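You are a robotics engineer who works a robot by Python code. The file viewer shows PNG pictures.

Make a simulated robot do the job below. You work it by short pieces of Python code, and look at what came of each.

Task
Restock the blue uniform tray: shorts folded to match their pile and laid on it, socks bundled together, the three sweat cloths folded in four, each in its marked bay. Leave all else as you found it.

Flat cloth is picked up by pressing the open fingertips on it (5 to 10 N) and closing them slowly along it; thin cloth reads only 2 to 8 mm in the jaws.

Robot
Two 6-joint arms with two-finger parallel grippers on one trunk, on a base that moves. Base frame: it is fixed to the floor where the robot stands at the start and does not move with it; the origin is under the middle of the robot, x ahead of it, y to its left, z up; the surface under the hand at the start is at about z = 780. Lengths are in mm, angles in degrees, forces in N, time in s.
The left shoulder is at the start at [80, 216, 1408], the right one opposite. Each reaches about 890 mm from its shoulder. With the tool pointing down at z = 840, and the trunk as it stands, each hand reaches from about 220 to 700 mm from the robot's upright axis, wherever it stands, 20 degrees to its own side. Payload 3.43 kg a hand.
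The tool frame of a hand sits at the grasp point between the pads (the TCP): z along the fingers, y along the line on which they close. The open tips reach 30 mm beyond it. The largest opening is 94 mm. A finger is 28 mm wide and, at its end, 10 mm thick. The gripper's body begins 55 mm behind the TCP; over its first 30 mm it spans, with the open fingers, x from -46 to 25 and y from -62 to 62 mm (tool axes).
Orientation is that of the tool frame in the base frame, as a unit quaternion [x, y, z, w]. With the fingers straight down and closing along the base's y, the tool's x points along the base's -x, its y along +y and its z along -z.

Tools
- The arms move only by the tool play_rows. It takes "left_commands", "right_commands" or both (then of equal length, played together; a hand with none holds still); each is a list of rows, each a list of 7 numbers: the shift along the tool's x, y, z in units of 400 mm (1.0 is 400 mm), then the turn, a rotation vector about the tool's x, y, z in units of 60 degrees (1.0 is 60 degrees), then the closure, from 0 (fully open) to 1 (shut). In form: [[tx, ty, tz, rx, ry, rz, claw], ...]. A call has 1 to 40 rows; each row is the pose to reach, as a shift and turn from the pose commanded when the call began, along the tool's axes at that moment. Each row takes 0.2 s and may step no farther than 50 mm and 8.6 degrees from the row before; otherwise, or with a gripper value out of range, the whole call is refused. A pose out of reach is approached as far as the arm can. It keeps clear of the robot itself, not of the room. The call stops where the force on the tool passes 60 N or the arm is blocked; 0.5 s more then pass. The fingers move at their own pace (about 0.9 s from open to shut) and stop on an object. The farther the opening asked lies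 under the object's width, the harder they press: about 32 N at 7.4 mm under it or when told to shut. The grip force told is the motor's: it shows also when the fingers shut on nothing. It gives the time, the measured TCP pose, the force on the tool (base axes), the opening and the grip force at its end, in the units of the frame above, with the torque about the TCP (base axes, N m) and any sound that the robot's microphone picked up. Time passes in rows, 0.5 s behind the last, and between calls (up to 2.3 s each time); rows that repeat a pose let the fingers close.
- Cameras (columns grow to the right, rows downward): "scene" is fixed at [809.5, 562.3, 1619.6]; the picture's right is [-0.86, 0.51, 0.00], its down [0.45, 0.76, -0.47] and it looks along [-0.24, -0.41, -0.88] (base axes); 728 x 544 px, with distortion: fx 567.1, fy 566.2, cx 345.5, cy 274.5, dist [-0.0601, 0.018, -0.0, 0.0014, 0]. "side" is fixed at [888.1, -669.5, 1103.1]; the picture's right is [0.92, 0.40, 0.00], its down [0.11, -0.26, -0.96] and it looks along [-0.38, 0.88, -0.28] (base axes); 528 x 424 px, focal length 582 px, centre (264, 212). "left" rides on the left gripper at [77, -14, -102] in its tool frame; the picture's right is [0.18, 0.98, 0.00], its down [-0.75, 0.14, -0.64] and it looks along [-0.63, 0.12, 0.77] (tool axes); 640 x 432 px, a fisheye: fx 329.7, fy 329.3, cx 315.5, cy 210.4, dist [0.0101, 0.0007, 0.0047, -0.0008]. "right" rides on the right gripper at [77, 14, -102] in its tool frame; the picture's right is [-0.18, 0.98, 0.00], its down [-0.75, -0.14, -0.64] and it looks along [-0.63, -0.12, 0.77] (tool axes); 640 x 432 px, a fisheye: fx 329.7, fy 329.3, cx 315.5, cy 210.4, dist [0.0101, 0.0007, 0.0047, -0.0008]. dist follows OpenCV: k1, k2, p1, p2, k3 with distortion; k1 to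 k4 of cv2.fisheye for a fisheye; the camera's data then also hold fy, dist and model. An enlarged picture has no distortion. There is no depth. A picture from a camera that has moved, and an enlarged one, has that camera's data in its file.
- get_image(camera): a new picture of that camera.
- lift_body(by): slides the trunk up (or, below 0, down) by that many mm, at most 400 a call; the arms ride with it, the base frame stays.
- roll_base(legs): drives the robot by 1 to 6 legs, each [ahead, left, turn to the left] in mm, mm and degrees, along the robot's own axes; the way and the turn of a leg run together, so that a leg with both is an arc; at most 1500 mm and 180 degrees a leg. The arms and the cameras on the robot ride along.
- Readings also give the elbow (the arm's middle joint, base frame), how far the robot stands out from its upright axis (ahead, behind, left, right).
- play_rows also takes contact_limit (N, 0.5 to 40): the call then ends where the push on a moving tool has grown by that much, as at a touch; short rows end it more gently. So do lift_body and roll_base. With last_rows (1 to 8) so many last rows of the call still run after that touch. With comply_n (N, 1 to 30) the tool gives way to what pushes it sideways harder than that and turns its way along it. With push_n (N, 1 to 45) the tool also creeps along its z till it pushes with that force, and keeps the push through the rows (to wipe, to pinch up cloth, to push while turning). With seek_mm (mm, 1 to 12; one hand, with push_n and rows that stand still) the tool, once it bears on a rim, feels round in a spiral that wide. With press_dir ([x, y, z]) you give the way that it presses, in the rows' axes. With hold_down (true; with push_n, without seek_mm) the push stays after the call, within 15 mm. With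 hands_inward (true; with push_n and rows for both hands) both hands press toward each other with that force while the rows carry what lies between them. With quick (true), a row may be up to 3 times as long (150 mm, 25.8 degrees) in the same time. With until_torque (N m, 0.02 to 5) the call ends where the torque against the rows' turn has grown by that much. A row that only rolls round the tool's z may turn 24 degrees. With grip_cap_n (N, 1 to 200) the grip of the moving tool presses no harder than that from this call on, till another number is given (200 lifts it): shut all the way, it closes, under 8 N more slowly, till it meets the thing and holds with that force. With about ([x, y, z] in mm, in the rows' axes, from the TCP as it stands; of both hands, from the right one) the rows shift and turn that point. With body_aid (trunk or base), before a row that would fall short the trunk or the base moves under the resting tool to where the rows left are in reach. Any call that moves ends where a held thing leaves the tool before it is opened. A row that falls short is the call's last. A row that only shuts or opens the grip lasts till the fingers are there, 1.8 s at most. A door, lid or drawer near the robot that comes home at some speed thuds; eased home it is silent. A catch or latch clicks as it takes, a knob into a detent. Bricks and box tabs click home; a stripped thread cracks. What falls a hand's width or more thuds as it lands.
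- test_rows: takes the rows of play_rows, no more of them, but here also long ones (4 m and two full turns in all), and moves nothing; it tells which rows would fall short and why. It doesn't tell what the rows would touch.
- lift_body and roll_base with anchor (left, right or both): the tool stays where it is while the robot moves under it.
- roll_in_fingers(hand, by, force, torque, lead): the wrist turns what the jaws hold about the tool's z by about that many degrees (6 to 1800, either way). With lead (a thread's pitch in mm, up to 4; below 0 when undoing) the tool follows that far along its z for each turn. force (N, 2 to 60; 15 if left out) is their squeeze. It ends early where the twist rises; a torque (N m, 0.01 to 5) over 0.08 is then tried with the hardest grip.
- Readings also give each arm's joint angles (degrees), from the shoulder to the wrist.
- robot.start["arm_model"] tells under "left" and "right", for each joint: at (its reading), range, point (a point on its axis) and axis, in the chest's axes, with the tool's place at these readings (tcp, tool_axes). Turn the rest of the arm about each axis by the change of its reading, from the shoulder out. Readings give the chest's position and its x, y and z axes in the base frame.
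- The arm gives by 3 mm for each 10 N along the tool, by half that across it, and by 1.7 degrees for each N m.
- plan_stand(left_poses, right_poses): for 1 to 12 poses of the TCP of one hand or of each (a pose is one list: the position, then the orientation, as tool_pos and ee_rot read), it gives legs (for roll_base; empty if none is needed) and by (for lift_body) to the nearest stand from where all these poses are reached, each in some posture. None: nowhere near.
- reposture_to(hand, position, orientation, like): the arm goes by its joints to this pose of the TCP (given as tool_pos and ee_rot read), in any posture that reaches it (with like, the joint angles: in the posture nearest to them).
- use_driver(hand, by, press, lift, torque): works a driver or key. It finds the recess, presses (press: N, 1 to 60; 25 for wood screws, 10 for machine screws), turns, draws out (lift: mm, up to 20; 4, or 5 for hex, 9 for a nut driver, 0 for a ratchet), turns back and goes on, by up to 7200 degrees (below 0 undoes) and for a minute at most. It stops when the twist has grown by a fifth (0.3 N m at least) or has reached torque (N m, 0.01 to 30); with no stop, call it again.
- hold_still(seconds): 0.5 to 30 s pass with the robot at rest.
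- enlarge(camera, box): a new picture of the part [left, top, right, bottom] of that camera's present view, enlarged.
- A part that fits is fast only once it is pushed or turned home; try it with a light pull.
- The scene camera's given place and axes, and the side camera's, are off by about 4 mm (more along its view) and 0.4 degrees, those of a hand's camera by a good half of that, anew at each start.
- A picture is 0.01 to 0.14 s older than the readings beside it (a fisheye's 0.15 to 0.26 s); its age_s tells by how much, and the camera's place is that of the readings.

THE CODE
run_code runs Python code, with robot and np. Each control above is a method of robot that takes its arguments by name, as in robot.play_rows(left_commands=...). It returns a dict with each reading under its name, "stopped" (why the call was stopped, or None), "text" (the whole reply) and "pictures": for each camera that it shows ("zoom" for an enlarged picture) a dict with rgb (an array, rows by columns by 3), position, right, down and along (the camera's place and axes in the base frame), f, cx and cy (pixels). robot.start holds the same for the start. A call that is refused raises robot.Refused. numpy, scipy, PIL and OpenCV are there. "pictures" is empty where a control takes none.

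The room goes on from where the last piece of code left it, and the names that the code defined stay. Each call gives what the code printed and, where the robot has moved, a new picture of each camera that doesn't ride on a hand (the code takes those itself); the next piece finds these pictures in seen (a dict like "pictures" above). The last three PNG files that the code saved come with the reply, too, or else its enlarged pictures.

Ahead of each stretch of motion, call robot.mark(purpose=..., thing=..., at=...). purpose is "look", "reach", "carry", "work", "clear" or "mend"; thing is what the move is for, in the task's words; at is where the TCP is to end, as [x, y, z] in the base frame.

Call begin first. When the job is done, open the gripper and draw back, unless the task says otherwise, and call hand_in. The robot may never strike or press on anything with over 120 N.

Request:
begin()

```text
The code runs in /workdir/runs/start0.
time_s: 0.0
left_tool_pos: [481.3, 419.2, 970.6]
left_ee_rot: [0.0, 1.0, 0.0, 0.001]
left_ft_force: [0.0, 0.0, 0.0]
left_torque: [0.0, 0.0, 0.0]
left_width: 94.0
left_grip_force: 0.1
left_joint angles: [26.9, 17.9, 0.0, 97.4, 0.0, -115.2, -26.9]
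left_elbow: [211.0, 282.0, 1074.0]
right_tool_pos: [539.7, -102.2, 904.3]
right_ee_rot: [0.0, 1.0, 0.0, 0.0]
right_ft_force: [0.0, 0.0, 0.0]
right_torque: [0.0, 0.0, 0.0]
right_width: 94.0
right_grip_force: 0.0
right_joint angles: [-13.9, 19.4, 0.0, 83.0, 0.0, -102.3, 13.8]
right_elbow: [231.0, -179.0, 1078.0]
trunk travel left (down, up): [-739.0, 101.0]
robot x, y, heading: [-0.2, 2.0, 0.2]
stands out: [590.0, 330.0, 480.0, 300.0]
chest position: [0.3, 0.1, 1407.3]
chest axes: [[1.0, 0.0, -0.0002], [0.0, 1.0, -0.0001], [0.0002, 0.0001, 1.0]]
at 0 s; pictures: scene, side
```

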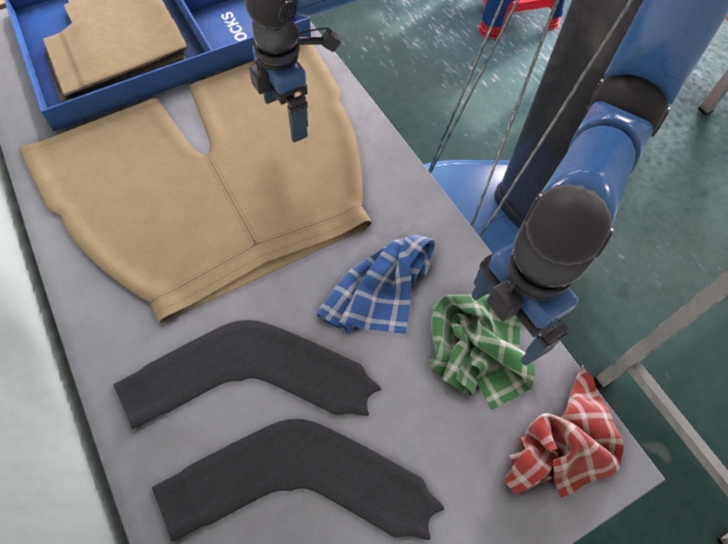

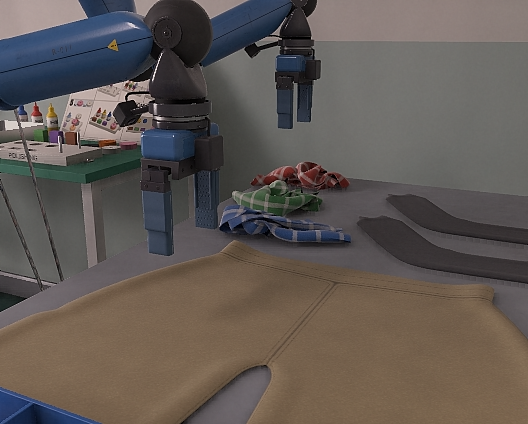

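```python
import numpy as np, cv2, json
from PIL import Image
print(robot.start.keys())
print({k:(v if k not in('pictures','text') else None) for k,v in robot.start.items()})
pics={}
for c in ['left','right','scene']:
    r=robot.get_image(camera=c)
    p=r['pictures'][c]; pics[c]=p
    print(c,{k:v for k,v in p.items() if k!='rgb'})
    Image.fromarray(p['rgb']).resize((p['rgb'].shape[1]*2,p['rgb'].shape[0]*2),Image.LANCZOS).save(f'{c}.png')
```

```text
dict_keys(['stopped', 'text', 'time_s', 'left_tool_pos', 'left_ee_rot', 'left_ft_force', 'left_torque', 'left_width', 'left_grip_force', 'left_joint angles', 'left_elbow', 'right_tool_pos', 'right_ee_rot', 'right_ft_force', 'right_torque', 'right_width', 'right_grip_force', 'right_joint angles', 'right_elbow', 'trunk travel left (down, up)', 'robot x, y, heading', 'stands out', 'chest position', 'chest axes', 'pictures', 'arm_model'])
{'stopped': None, 'text': None, 'time_s': 0.0, 'left_tool_pos': [481.3, 419.2, 970.6], 'left_ee_rot': [0.0, 1.0, 0.0, 0.001], 'left_ft_force': [0.0, 0.0, 0.0], 'left_torque': [0.0, 0.0, 0.0], 'left_width': 94.0, 'left_grip_force': 0.1, 'left_joint angles': [26.9, 17.9, 0.0, 97.4, 0.0, -115.2, -26.9], 'left_elbow': [211.0, 282.0, 1074.0], 'right_tool_pos': [539.7, -102.2, 904.3], 'right_ee_rot': [0.0, 1.0, 0.0, 0.0], 'right_ft_force': [0.0, 0.0, 0.0], 'right_torque': [0.0, 0.0, 0.0], 'right_width': 94.0, 'right_grip_force': 0.0, 'right_joint angles': [-13.9, 19.4, 0.0, 83.0, 0.0, -102.3, 13.8], 'right_elbow': [231.0, -179.0, 1078.0], 'trunk travel left (down, up)': [-739.0, 101.0], 'robot x, y, heading': [-0.2, 2.0, 0.2], 'stands out': [590.0, 330.0, 480.0, 300.0], 'chest position': [0.3, 0.1, 1407.3], 'chest axes': [[1.0, 0.0, -0.0002], [0.0, 1.0, -0.0001], [0.0002, 0.0001, 1.0]], 'pictures':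 None, 'arm_model': {'left': {'at': [26.91, 17.86, 0.0, 97.41, 0.01, -115.15, -26.93], 'range': [[-107.0, 107.0], [-66.0, 124.0], [0.0, 0.0], [2.0, 147.0], [-164.0, 164.0], [-115.0, 115.0], [-172.0, 172.0]], 'point': [[79.6, 215.5, 102.1], [79.7, 215.5, 0.2], [109.4, 230.6, -103.2], [210.3, 281.8, -333.4], [306.3, 330.5, -323.4], [480.4, 418.9, -231.2], [480.6, 418.9, -301.2]], 'axis': [[-0.0002, -0.0001, 1.0], [0.4525, -0.8917, 0.0], [0.0, 0.0, 0.0], [0.4525, -0.8917, 0.0], [-0.8063, -0.4092, -0.4271], [0.4524, -0.8918, 0.0003], [-0.0022, -0.0008, 1.0]], 'slides': [False, False, False, False, False, False, False], 'tcp': [480.9, 419.1, -436.2], 'tool_axes': [[-1.0, 0.0005, -0.0022], [0.0005, 1.0, 0.0008], [0.0022, 0.0008, -1.0]]}, 'right': {'at': [-13.85, 19.35, 0.0, 83.0, 0.01, -102.32, 13.84], 'range': [[-107.0, 107.0], [-66.0, 124.0], [0.0, 0.0], [2.0, 147.0], [-164.0, 164.0], [-115.0, 115.0], [-172.0, 172.0]], 'point': [[79.6, -215.7, 102.1], [79.7, -215.7, 0.2], [114.7, -207.1, -102.4], [230.3, -178.6, -329.4], [334.3, -152.9, -343.8], [539.1, -102.4, -297.6], [539.2, -102.4, -367.6]], 'axis': [[0.0002, 0.0001, -1.0], [0.2394, -0.9709, 0.0], [0.0, 0.0, 0.0], [0.2394, -0.9709, 0.0], [0.9484, 0.2339, 0.2142], [0.2395, -0.9709, -0.0001], [0.0007, 0.0003, -1.0]], 'slides': [False, False, False, False, False, False, False], 'tcp': [539.3, -102.4, -502.6], 'tool_axes': [[-1.0, -0.0002, -0.0007], [-0.0002, 1.0, 0.0003], [0.0007, 0.0003, -1.0]]}}}
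left {'position': array([ 404.2,  405.7, 1072.1]), 'right': array([-0.1826,  0.9832,  0.001 ]), 'down': array([0.7527, 0.1391, 0.6436]), 'along': array([ 0.6327,  0.1182, -0.7654]), 'f': 329.7, 'cx': 315.5, 'cy': 210.4, 'fy': 329.3, 'dist': array([ 0.0101,  0.0007,  0.0047, -0.0008]), 'model': 'fisheye', 'age_s': 0.231}
right {'position': array([ 462.2,  -87.6, 1006.2]), 'right': array([1.849e-01, 9.827e-01, 9.000e-04]), 'down': array([ 0.7532, -0.1423,  0.6422]), 'along': array([ 0.6313, -0.118 , -0.7665]), 'f': 329.7, 'cx': 315.5, 'cy': 210.4, 'fy': 329.3, 'dist': array([ 0.0101,  0.0007,  0.0047, -0.0008]), 'model': 'fisheye', 'age_s': 0.216}
scene {'position': array([ 809.5,  562.3, 1619.6]), 'right': array([-0.8622,  0.5065,  0.    ]), 'down': array([ 0.4461,  0.7593, -0.4738]), 'along': array([-0.24  , -0.4085, -0.8806]), 'f': 567.1, 'cx': 345.5, 'cy': 274.5, 'fy': 566.2, 'dist': array([-0.0601,  0.018 , -0.    ,  0.0014,  0.    ]), 'model': 'radial', 'age_s': 0.131}
at 0 s; pictures: left.png, right.png, scene.png
```

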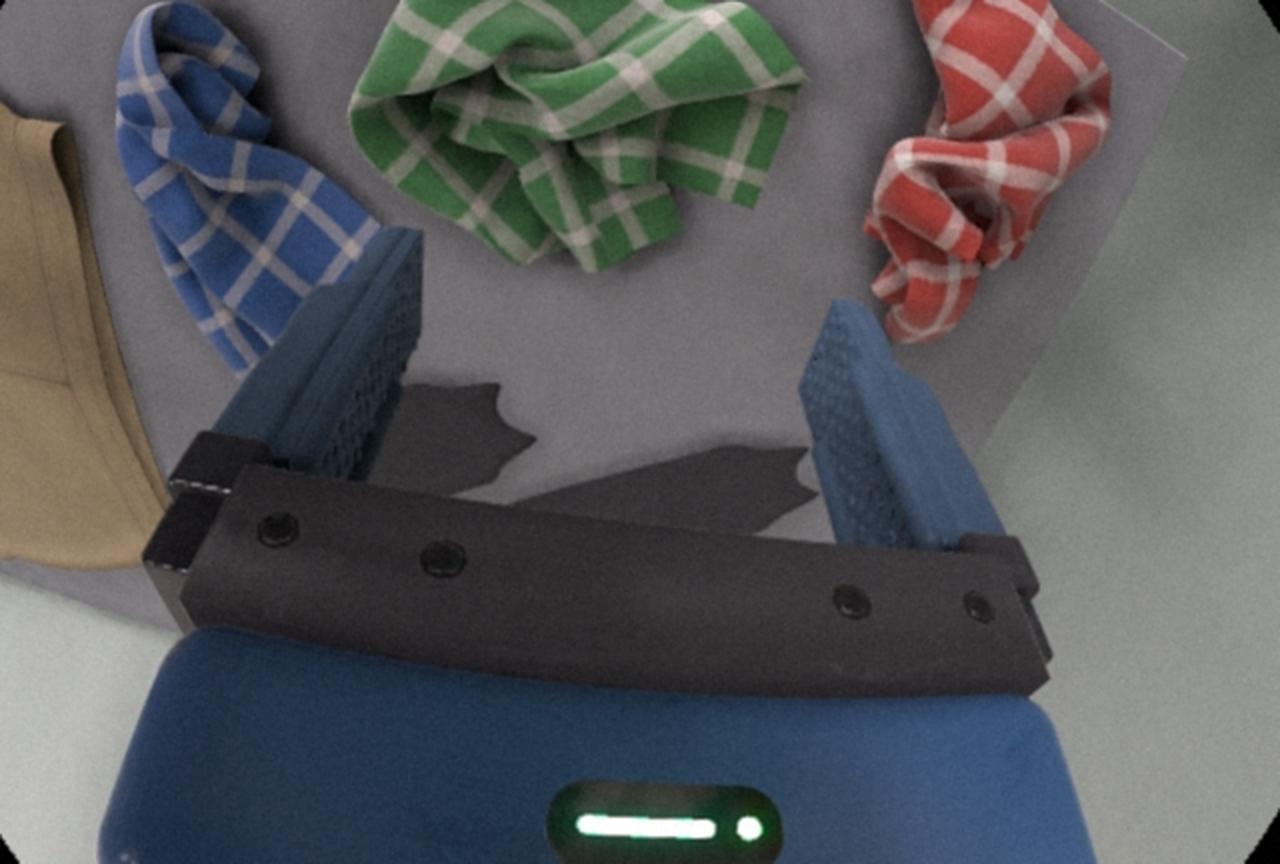

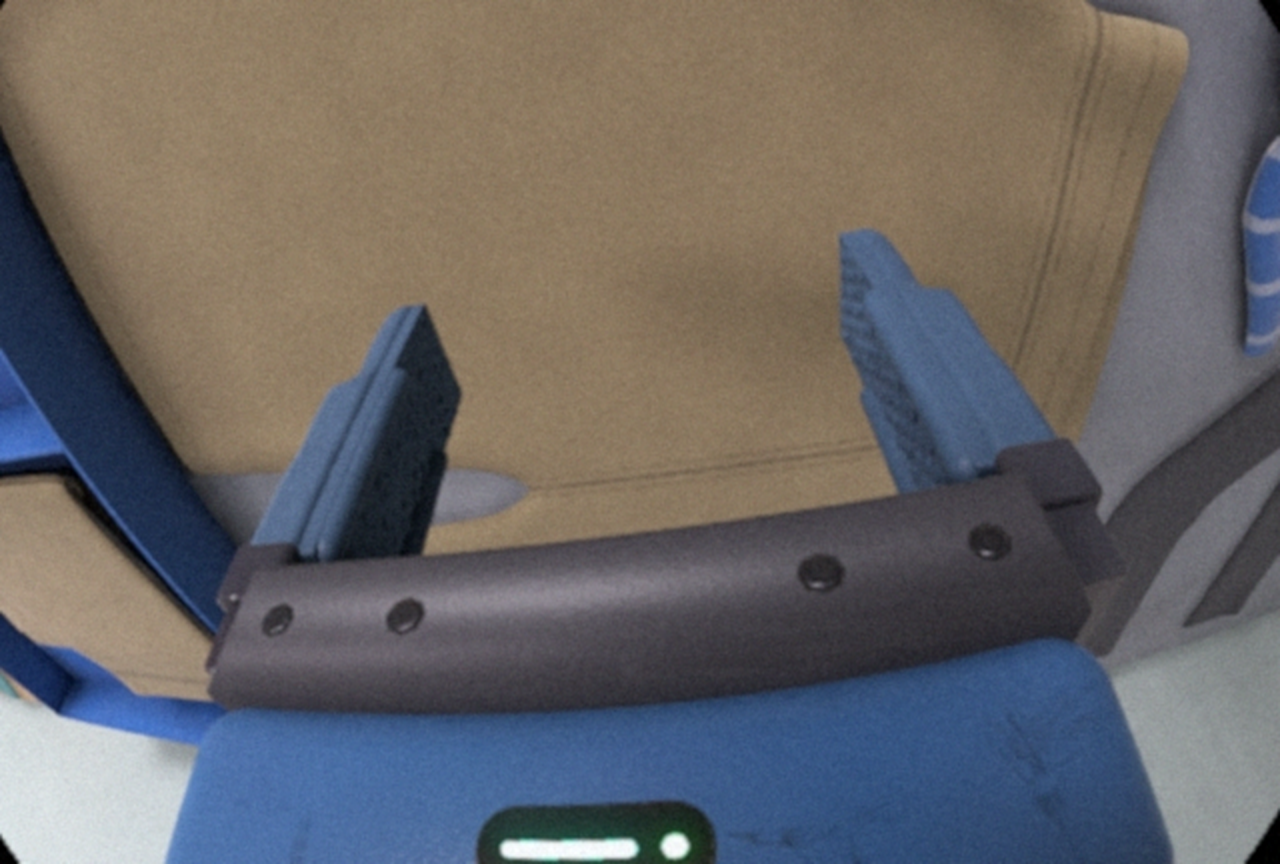

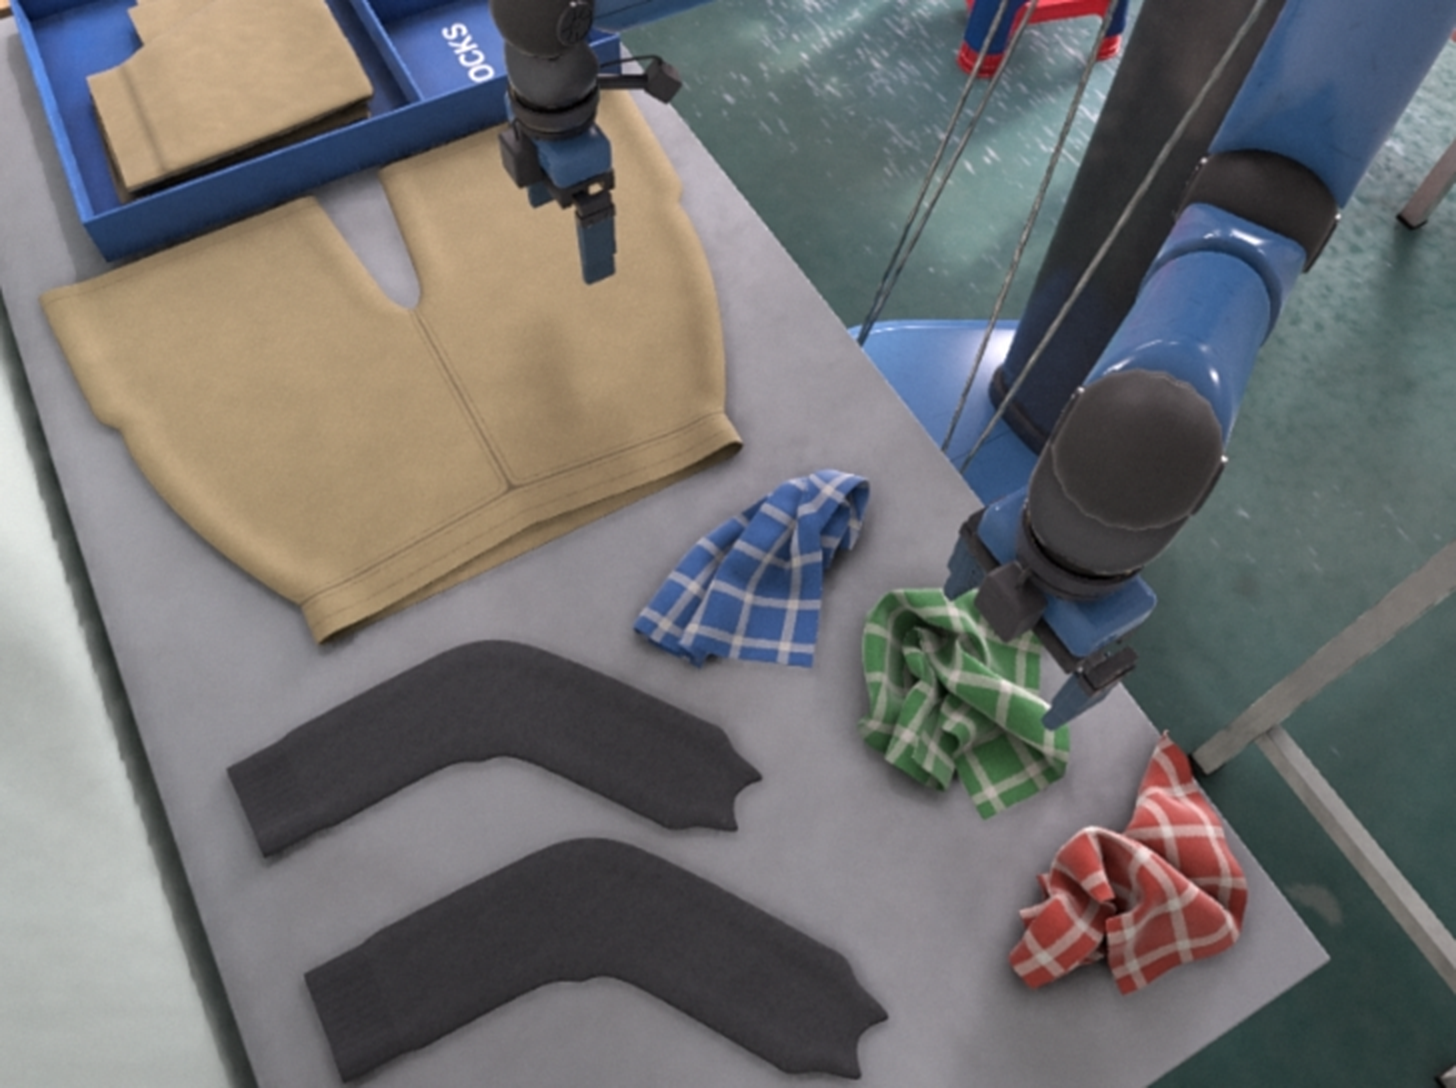

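```python
from scipy.spatial.transform import Rotation as Rot
from PIL import ImageDraw
def proj(p,P):
    P=np.asarray(P,float); d=P-np.asarray(p['position'])
    x=d@np.asarray(p['right']); y=d@np.asarray(p['down']); z=d@np.asarray(p['along'])
    f=p['f']; fy=p.get('fy',f) or f; model=p.get('model'); D=p.get('dist')
    if model=='fisheye':
        r=np.hypot(x,y); th=np.arctan2(r,z)
        t=th*(1+D[0]*th**2+D[1]*th**4+D[2]*th**6+D[3]*th**8)
        u=x/np.maximum(r,1e-9)*t; v=y/np.maximum(r,1e-9)*t
        ok=th<1.35
    else:
        ok=z>1; z=np.where(ok,z,1); u=x/z; v=y/z
        if D is not None and model=='radial':
            r2=u*u+v*v; k=1+D[0]*r2+D[1]*r2**2+D[4]*r2**3
            ok=ok&(r2<1.5)
            u,v=u*k+2*D[2]*u*v+D[3]*(r2+2*u*u), v*k+D[2]*(r2+2*v*v)+2*D[3]*u*v
    return np.where(ok,u*f+p['cx'],-1e4), np.where(ok,v*fy+p['cy'],-1e4)
def ray(p,u,v):
    f=p['f']; fy=p.get('fy',f) or f; model=p.get('model'); D=p.get('dist')
    K=np.array([[f,0,p['cx']],[0,fy,p['cy']],[0,0,1.]])
    if model=='fisheye':
        a=(u-p['cx'])/f; b=(v-p['cy'])/fy; t=np.hypot(a,b); th=t
        for i in range(20): th=t/(1+D[0]*th**2+D[1]*th**4+D[2]*th**6+D[3]*th**8)
        c=np.array([np.sin(th)*a/max(t,1e-9),np.sin(th)*b/max(t,1e-9),np.cos(th)])
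    elif model=='radial':
        q=cv2.undistortPoints(np.array([[[u,v]]],float),K,np.array(D))[0,0]; c=np.array([q[0],q[1],1])
    else: c=np.array([(u-p['cx'])/f,(v-p['cy'])/fy,1])
    d=c[0]*np.asarray(p['right'])+c[1]*np.asarray(p['down'])+c[2]*np.asarray(p['along'])
    return d/np.linalg.norm(d)
def hit(p,u,v,z=780):
    d=ray(p,u,v); o=np.asarray(p['position']); return o+d*(z-o[2])/d[2]
def tri(obs):
    A=np.zeros((3,3));b=np.zeros(3)
    for p,u,v in obs:
        d=ray(p,u,v); M=np.eye(3)-np.outer(d,d); A+=M; b+=M@np.asarray(p['position'])
    X=np.linalg.solve(A,b)
    return X,[float(np.linalg.norm(np.cross(X-p['position'],ray(p,u,v)))) for p,u,v in obs]
def top(p,x0,x1,y0,y1,z=780,s=1.0,name=None,grid=50,marks=()):
    # picture: up = +x, left = +y
    W=int((y1-y0)*s);H=int((x1-x0)*s)
    yy=y1-(np.arange(W)+.5)/s; xx=x1-(np.arange(H)+.5)/s
    Y,X=np.meshgrid(yy,xx); P=np.stack([X,Y,np.full_like(X,z)],-1)
    u,v=proj(p,P)
    im=cv2.remap(p['rgb'],u.astype(np.float32),v.astype(np.float32),cv2.INTER_CUBIC)
    I=Image.fromarray(im).convert('RGB'); d=ImageDraw.Draw(I,'RGBA')
    if grid:
        for x in range(int(np.ceil(x0/grid))*grid,int(x1)+1,grid):
            r=(x1-x)*s; d.line([(0,r),(W,r)],fill=(255,255,0,70 if x%100==0 else 35)); d.text((2,r-11),str(x),fill=(255,255,0,255))
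        for y in range(int(np.ceil(y0/grid))*grid,int(y1)+1,grid):
            c=(y1-y)*s; d.line([(c,0),(c,H)],fill=(255,255,0,70 if y%100==0 else 35)); d.text((c+2,2),str(y),fill=(0,255,255,255))
    for m in marks:
        c=(y1-m[1])*s; r=(x1-m[0])*s; d.ellipse([c-3,r-3,c+3,r+3],outline=(255,0,255,255))
    if name: I.save(name)
    return I
top(pics['scene'],150,1100,-800,800,s=1.0,name='top.png')
top(pics['right'],150,1100,-900,300,s=1.0,name='topr.png')
r=robot.enlarge(camera='scene',box=[0,0,330,140])
Image.fromarray(r['pictures']['zoom']['rgb']).save('z.png')
```

```text
at 0 s; pictures: top.png, topr.png, z.png
```

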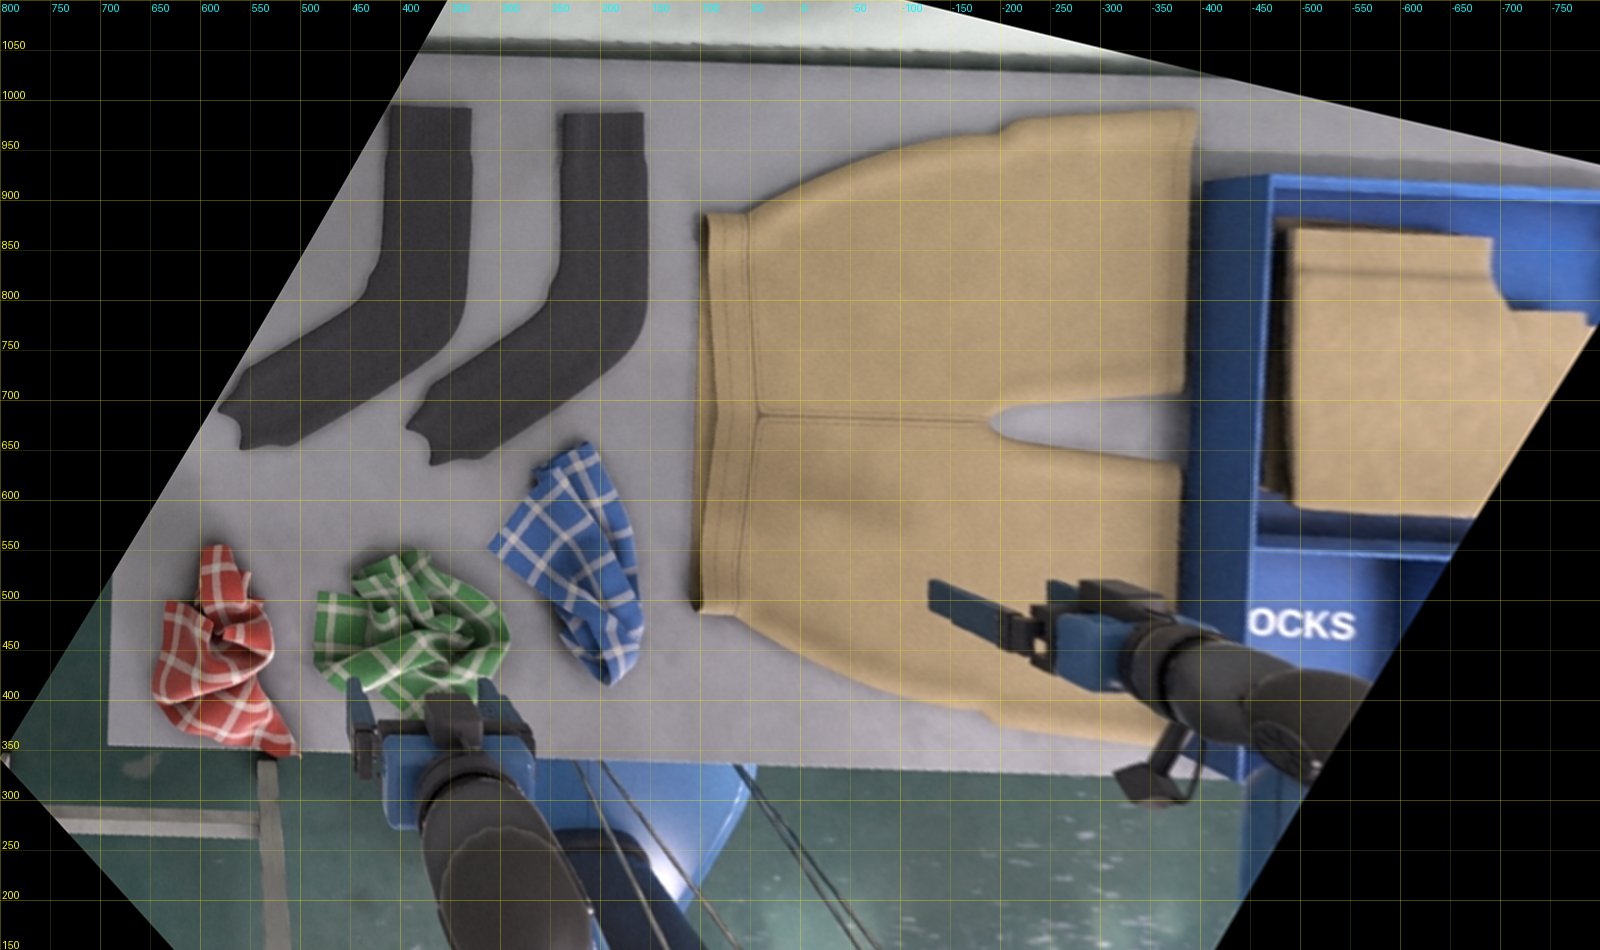

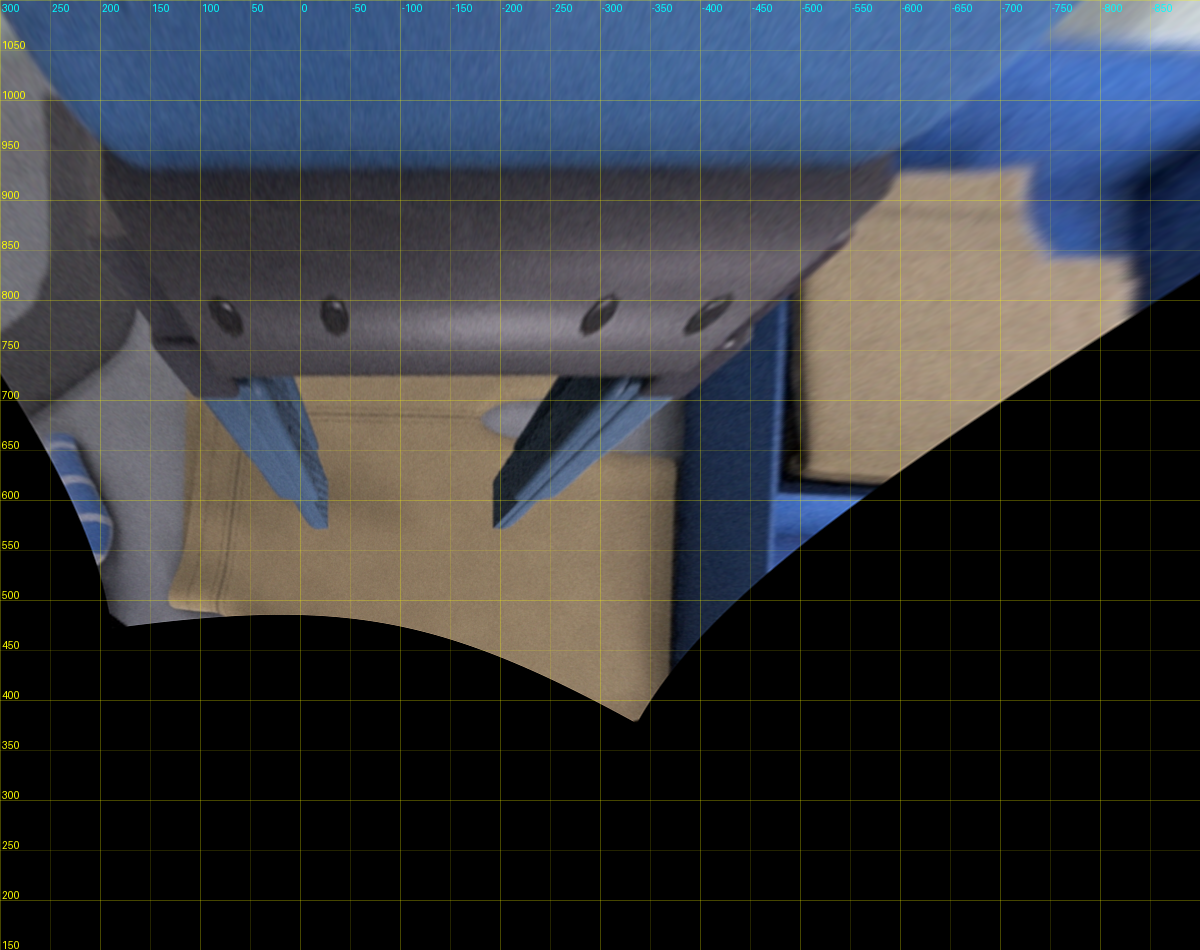

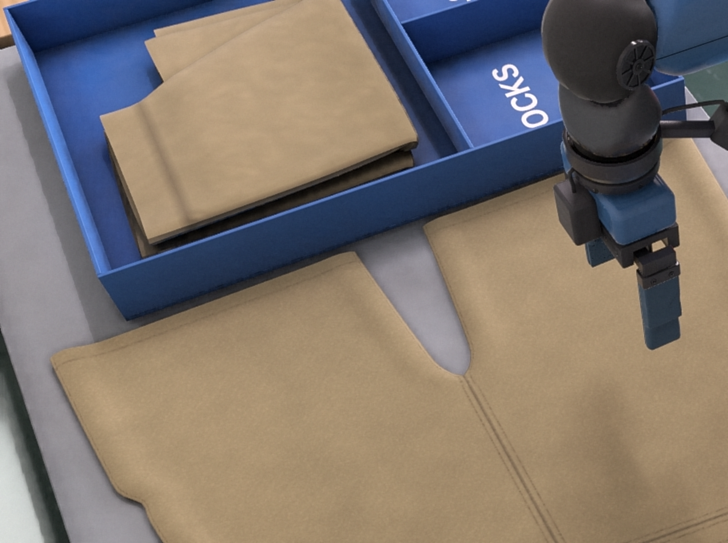

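```python
def zoom(cam,box,name=None,up=1.5):
    r=robot.enlarge(camera=cam,box=list(box)); p=r['pictures']['zoom']
    if name:
        I=Image.fromarray(p['rgb']); I.resize((int(I.width*up),int(I.height*up)),Image.LANCZOS).save(name)
    return p
zp=zoom('scene',[20,0,220,125],'z1.png',2)
print({k:v for k,v in zp.items() if k!='rgb'}, zp['rgb'].shape)
zs=zoom('side',[0,0,528,424],'z2.png',2)
z3=zoom('scene',[380,0,728,300],'z3.png',1.6)
```

```text
{'position': array([ 809.5,  562.3, 1619.6]), 'right': array([-0.8622,  0.5065,  0.    ]), 'down': array([ 0.4461,  0.7593, -0.4738]), 'along': array([-0.24  , -0.4085, -0.8806]), 'f': 1965.7, 'cx': 1166.5, 'cy': 1024.8, 'age_s': 0.131} (543, 728, 3)
at 0 s; pictures: z1.png, z2.png, z3.png
```

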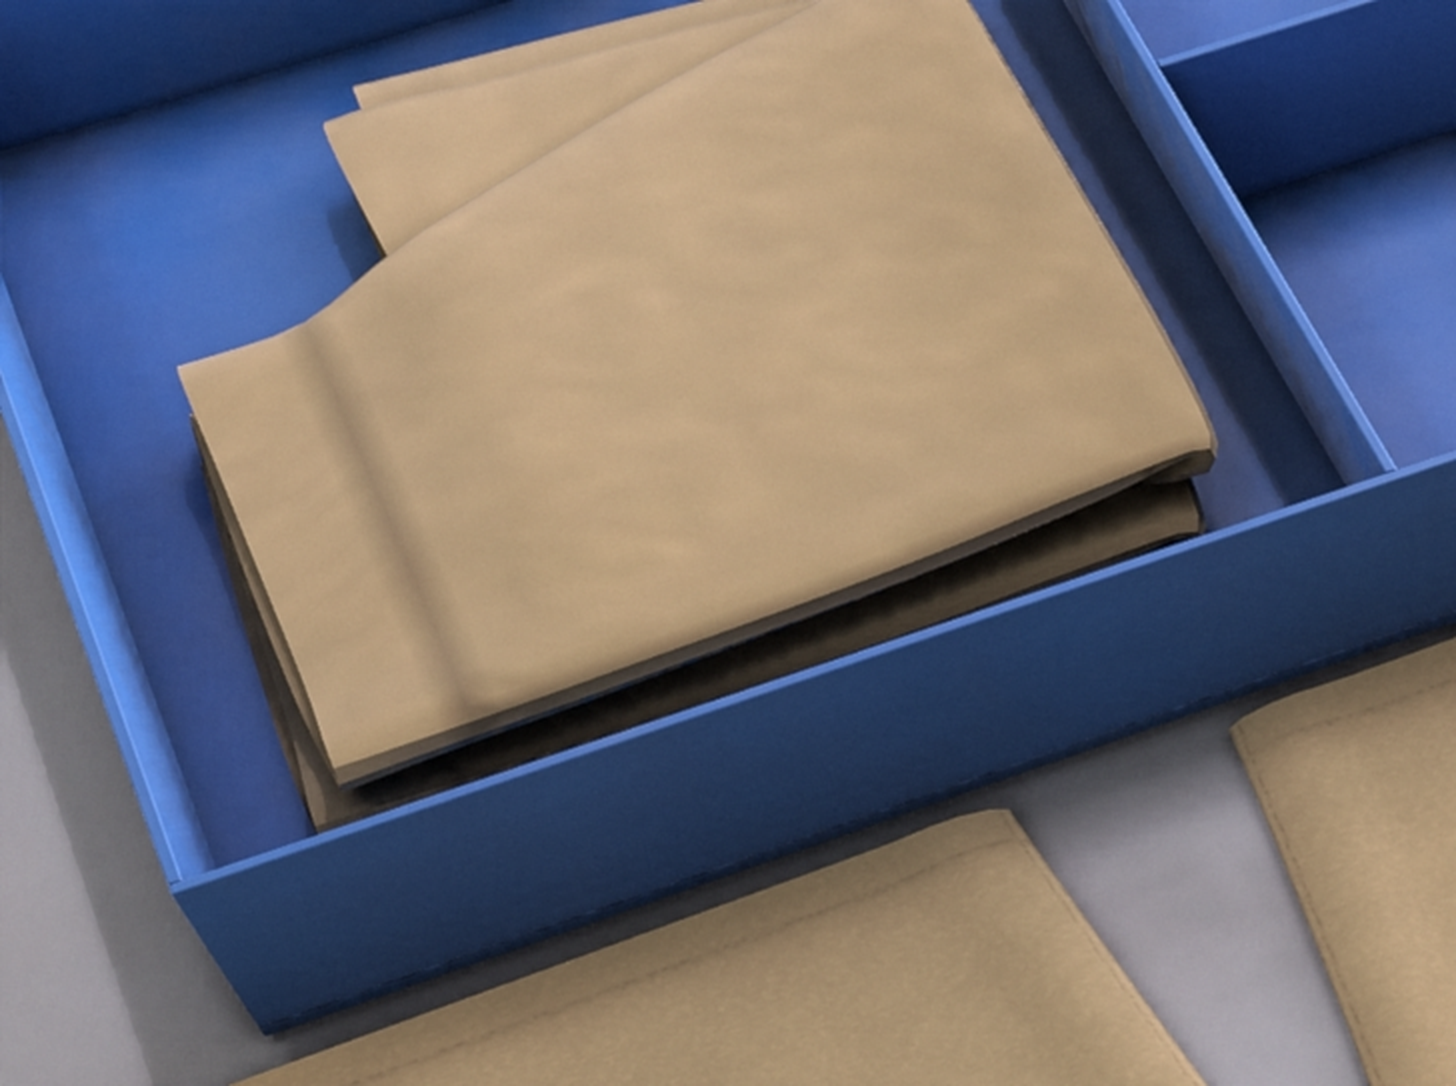

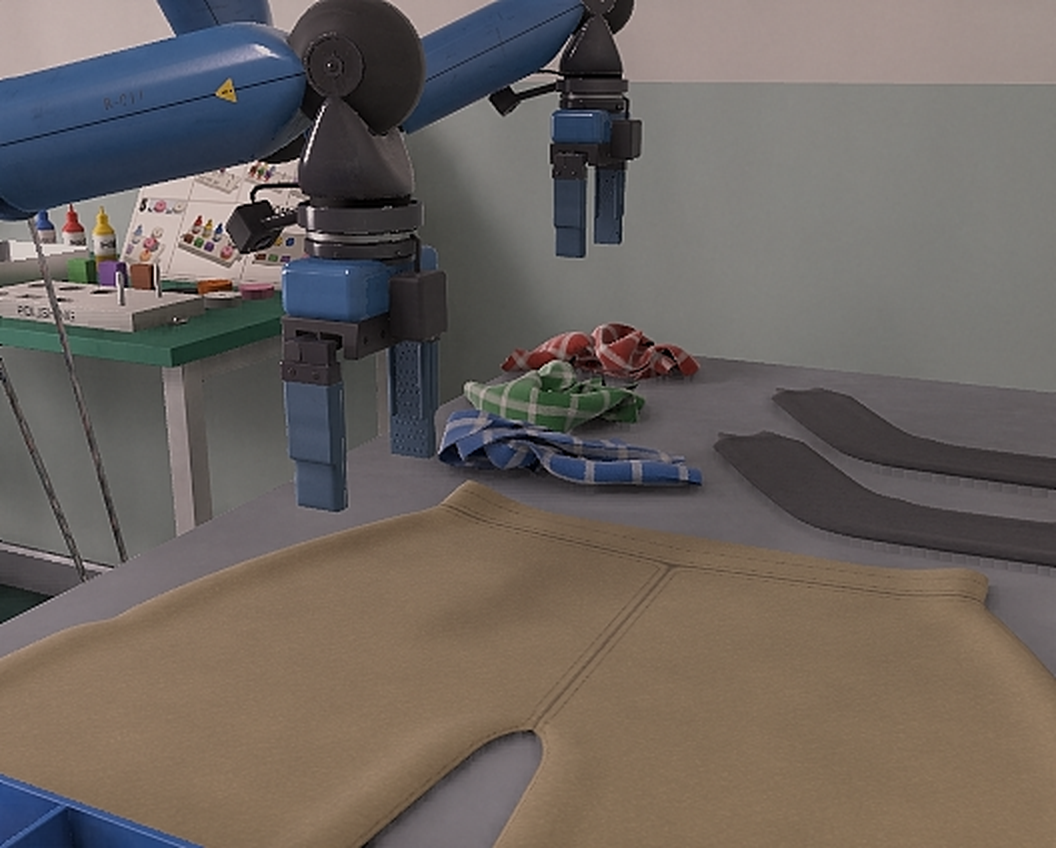

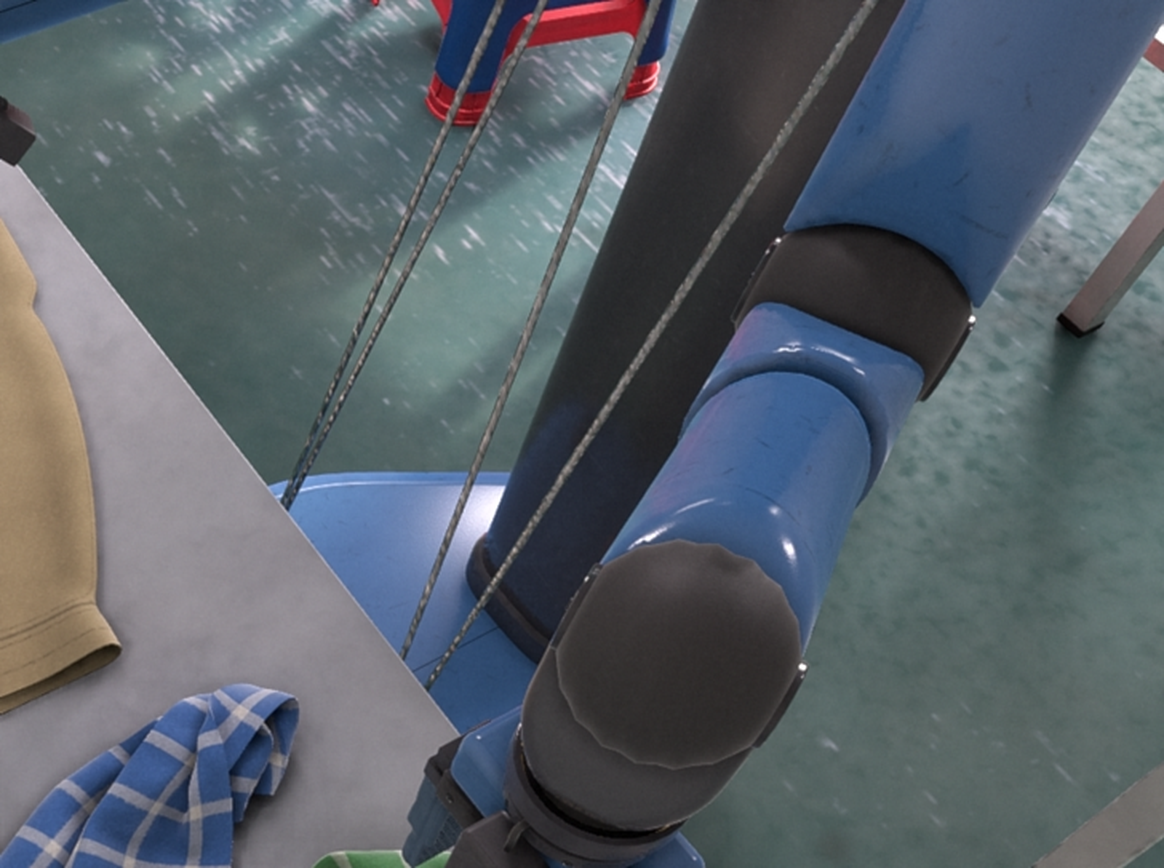

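```python
S=pics['scene']; side=robot.get_image(camera='side')['pictures']['side']
def plane(p,a,b):
    n=np.cross(ray(p,*a),ray(p,*b)); n/=np.linalg.norm(n); return n,n@p['position']
sw=[((503/1.6,0),(283/1.6,503/1.6)),((543/1.6,0),(287/1.6,507/1.6)),((657/1.6,0),(403/1.6,655/1.6)),((870/1.6,0),(428/1.6,687/1.6))]
dw=[((32/2,222/2),(125/2,560/2)),((2/2,365/2),(85/2,580/2))]
for i,a in enumerate(sw):
  for j,b in enumerate(dw):
    n1,d1=plane(z3,*a); n2,d2=plane(zs,*b)
    print(i,j,[np.linalg.solve(np.array([n1,n2,[0,0,1]]),[d1,d2,z]).round() [:2].tolist() for z in (300,760,1400)])
for z in (200,250,300): print('column foot',z,hit(z3,470/1.6,570/1.6,z).round(),hit(z3,530/1.6,655/1.6,z).round(),'base edge',hit(z3,310/1.6,478/1.6,z).round(),hit(z3,500/1.6,473/1.6,z).round())
# tray corner
b=hit(zp,268/2,1033/2,780); print('tray corner bottom',b)
for z in (840,850,860,870): print(z,hit(zp,172/2,887/2,z).round())
for z in (810,820,830,840):
    print(z,[hit(zp,u/2,v/2,z).round()[:2].tolist() for u,v in [(178,367),(335,768),(1213,445),(972,0),(324,123),(355,86)]])
# right hand cam
Rr=pics['right']
print(tri([(zp,1213/2,445/2),(Rr,68/2,474/2)]))
print(tri([(zp,1393/2,468/2),(Rr,65/2,455/2)]))
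print('crotch',tri([(S,415/2,311/2),(Rr,529/2,490/2),(zs,533/2,731/2)]))
print('waist mid',tri([(S,511/2,487/2),(zs,671/2,568/2)]))
print('waist near corner',tri([(S,722/2,409/2),(zs,441/2,504/2)]))
print('waist far corner',tri([(S,301/2,603/2),(zs,986/2,604/2)]))
zr=zoom('right',[0,150,200,400],'z1.png',1.5)
```

```text
0 0 [[347.0, -11.0], [246.0, -9.0], [105.0, -5.0]]
0 1 [[351.0, -8.0], [216.0, -31.0], [30.0, -62.0]]
1 0 [[355.0, -19.0], [240.0, -3.0], [79.0, 19.0]]
1 1 [[360.0, -15.0], [208.0, -24.0], [-2.0, -36.0]]
2 0 [[221.0, 105.0], [161.0, 70.0], [77.0, 21.0]]
2 1 [[216.0, 101.0], [125.0, 43.0], [-1.0, -37.0]]
3 0 [[218.0, 108.0], [113.0, 114.0], [-32.0, 122.0]]
3 1 [[211.0, 105.0], [66.0, 90.0], [-135.0, 71.0]]
column foot 200 [-119. -104.  200.] [-106.   17.  200.] base edge [ -41. -299.  200.] [-232. -195.  200.]
column foot 250 [-86. -81. 250.] [-74.  36. 250.] base edge [ -11. -269.  250.] [-196. -169.  250.]
column foot 300 [-54. -57. 300.] [-41.  56. 300.] base edge [  19. -238.  300.] [-159. -142.  300.]
tray corner bottom [ 917.50970324 -402.23404264  780.        ]
840 [ 917. -397.  840.]
850 [ 916. -385.  850.]
860 [ 914. -373.  860.]
870 [ 913. -360.  870.]
810 [[859.0, -645.0], [868.0, -456.0], [602.0, -454.0], [587.0, -690.0], [787.0, -736.0], [773.0, -748.0]]
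820 [[859.0, -630.0], [868.0, -444.0], [604.0, -441.0], [590.0, -674.0], [787.0, -719.0], [773.0, -732.0]]
830 [[858.0, -616.0], [867.0, -431.0], [607.0, -429.0], [593.0, -659.0], [788.0, -703.0], [774.0, -716.0]]
840 [[857.0, -601.0], [866.0, -418.0], [609.0, -416.0], [595.0, -643.0], [788.0, -687.0], [774.0, -700.0]]
(array([ 604.17682768, -445.99907568,  810.53475297]), [4.817743450487505, 4.817743450487406])
(array([ 570.15494934, -376.03060854,  841.58757768]), [2.1880692649088713, 2.188069264908653])
crotch (array([ 678.31131577, -179.78037304,  783.70753989]), [0.7175371274438721, 1.369792566746503, 1.0873511423687279])
waist mid (array([684.56124431,  44.26701124, 785.82342249]), [0.7305034633775297, 0.7305034633771733])
waist near corner (array([491.05736927,  72.86714811, 795.10633942]), [1.2685809275684548, 1.2685809275686954])
waist far corner (array([883.75814414,  59.35877595, 789.99688396]), [0.35107405214636, 0.3510740521464898])
at 0 s; pictures: z1.png
```

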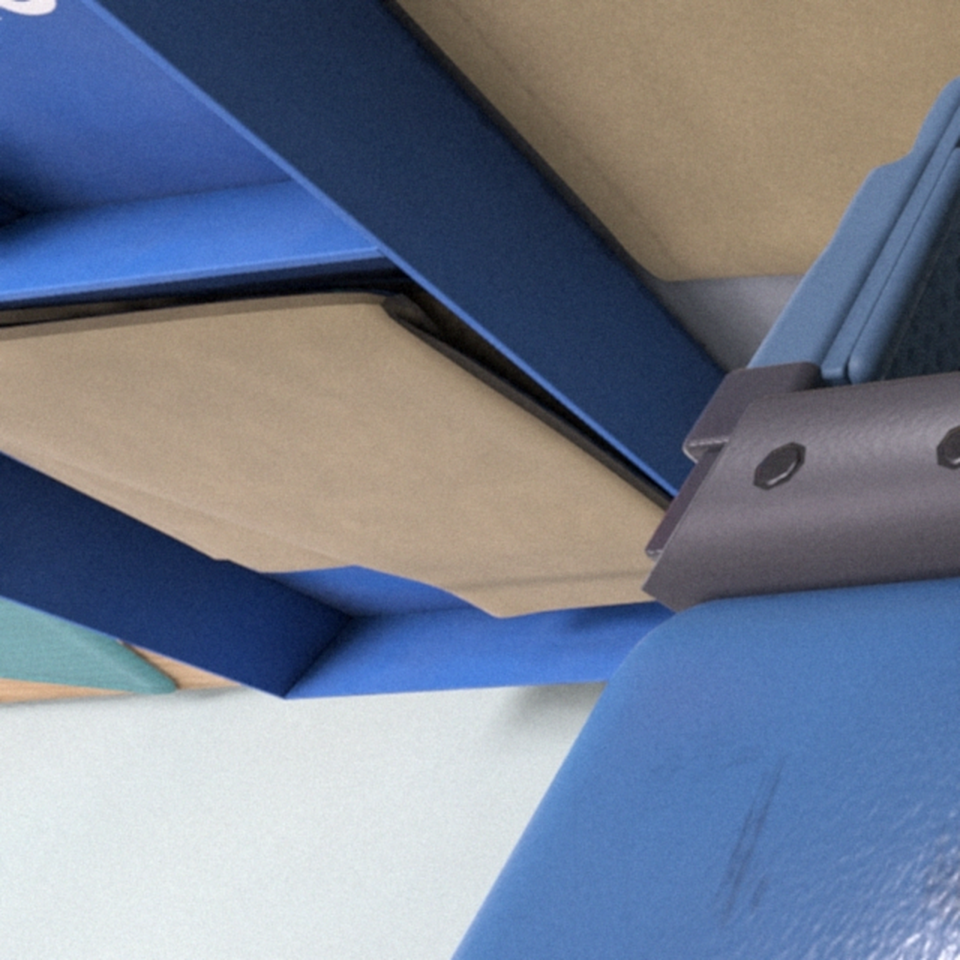

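```python
R0=Rot.from_quat([0,1,0,0])
def ori(yaw=0,tilt=0,tdir=0):
    # yaw: turn about the vertical; tilt: fingers lean toward the horizontal direction tdir (deg)
    a=np.radians(tdir); ax=np.array([np.sin(a),-np.cos(a),0])
    return Rot.from_rotvec(ax*np.radians(tilt))*Rot.from_euler('z',yaw,degrees=True)*R0
def pose(tip,R): # from the fingertip point to a TCP pose
    return list(np.array(tip,float)-R.apply([0,0,30]))+list(R.as_quat())
print(ori(0,30,0).apply([0,0,1]))
for x,t in [(800,0),(850,0),(900,0),(960,25),(960,10),(960,0),(1000,0)]:
    r=robot.plan_stand(left_poses=[pose([x-100,80,785],ori(0,t))],right_poses=[pose([x,-360,785],ori(0,t))])
    print(x,t,{k:v for k,v in r.items() if k not in('pictures',)})
for x,t in [(900,0),(1000,0)]:
    r=robot.plan_stand(left_poses=[pose([x,216,785],ori(0,t))],right_poses=[pose([x,-216,785],ori(0,t))])
    print(x,t,r['text'])
print('stool',hit(S,487,36,0),hit(S,555,27,0),'bench leg',hit(S,603,383,0),hit(S,705,112,0))
```

```text
[ 0.5        0.        -0.8660254]
800 0 {'stopped': None, 'text': 'legs: [[150.0, -75.0, 0.0], [0.0, 0.0, 15.0]]\nby: -200.0', 'legs': [[150.0, -75.0, 0.0], [0.0, 0.0, 15.0]], 'by': -200.0}
850 0 {'stopped': None, 'text': 'legs: [[150.0, -150.0, 0.0], [0.0, 0.0, 15.0]]\nby: -200.0', 'legs': [[150.0, -150.0, 0.0], [0.0, 0.0, 15.0]], 'by': -200.0}
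900 0 {'stopped': None, 'text': 'legs: None\nby: None', 'legs': None, 'by': None}
960 25 {'stopped': None, 'text': 'legs: [[150.0, -75.0, 0.0]]\nby: -400.0', 'legs': [[150.0, -75.0, 0.0]], 'by': -400.0}
960 10 {'stopped': None, 'text': 'legs: None\nby: None', 'legs': None, 'by': None}
960 0 {'stopped': None, 'text': 'legs: None\nby: None', 'legs': None, 'by': None}
1000 0 {'stopped': None, 'text': 'legs: None\nby: None', 'legs': None, 'by': None}
900 0 legs: None
by: None
1000 0 legs: None
by: None
stool [-737.63244375 -881.31165334    0.        ] [-1033.15985271  -782.21026797     0.        ] bench leg [-105.74911371  514.97379554    0.        ] [-1223.76282881  -100.08134523     0.        ]
at 0 s; pictures: scene, side
```

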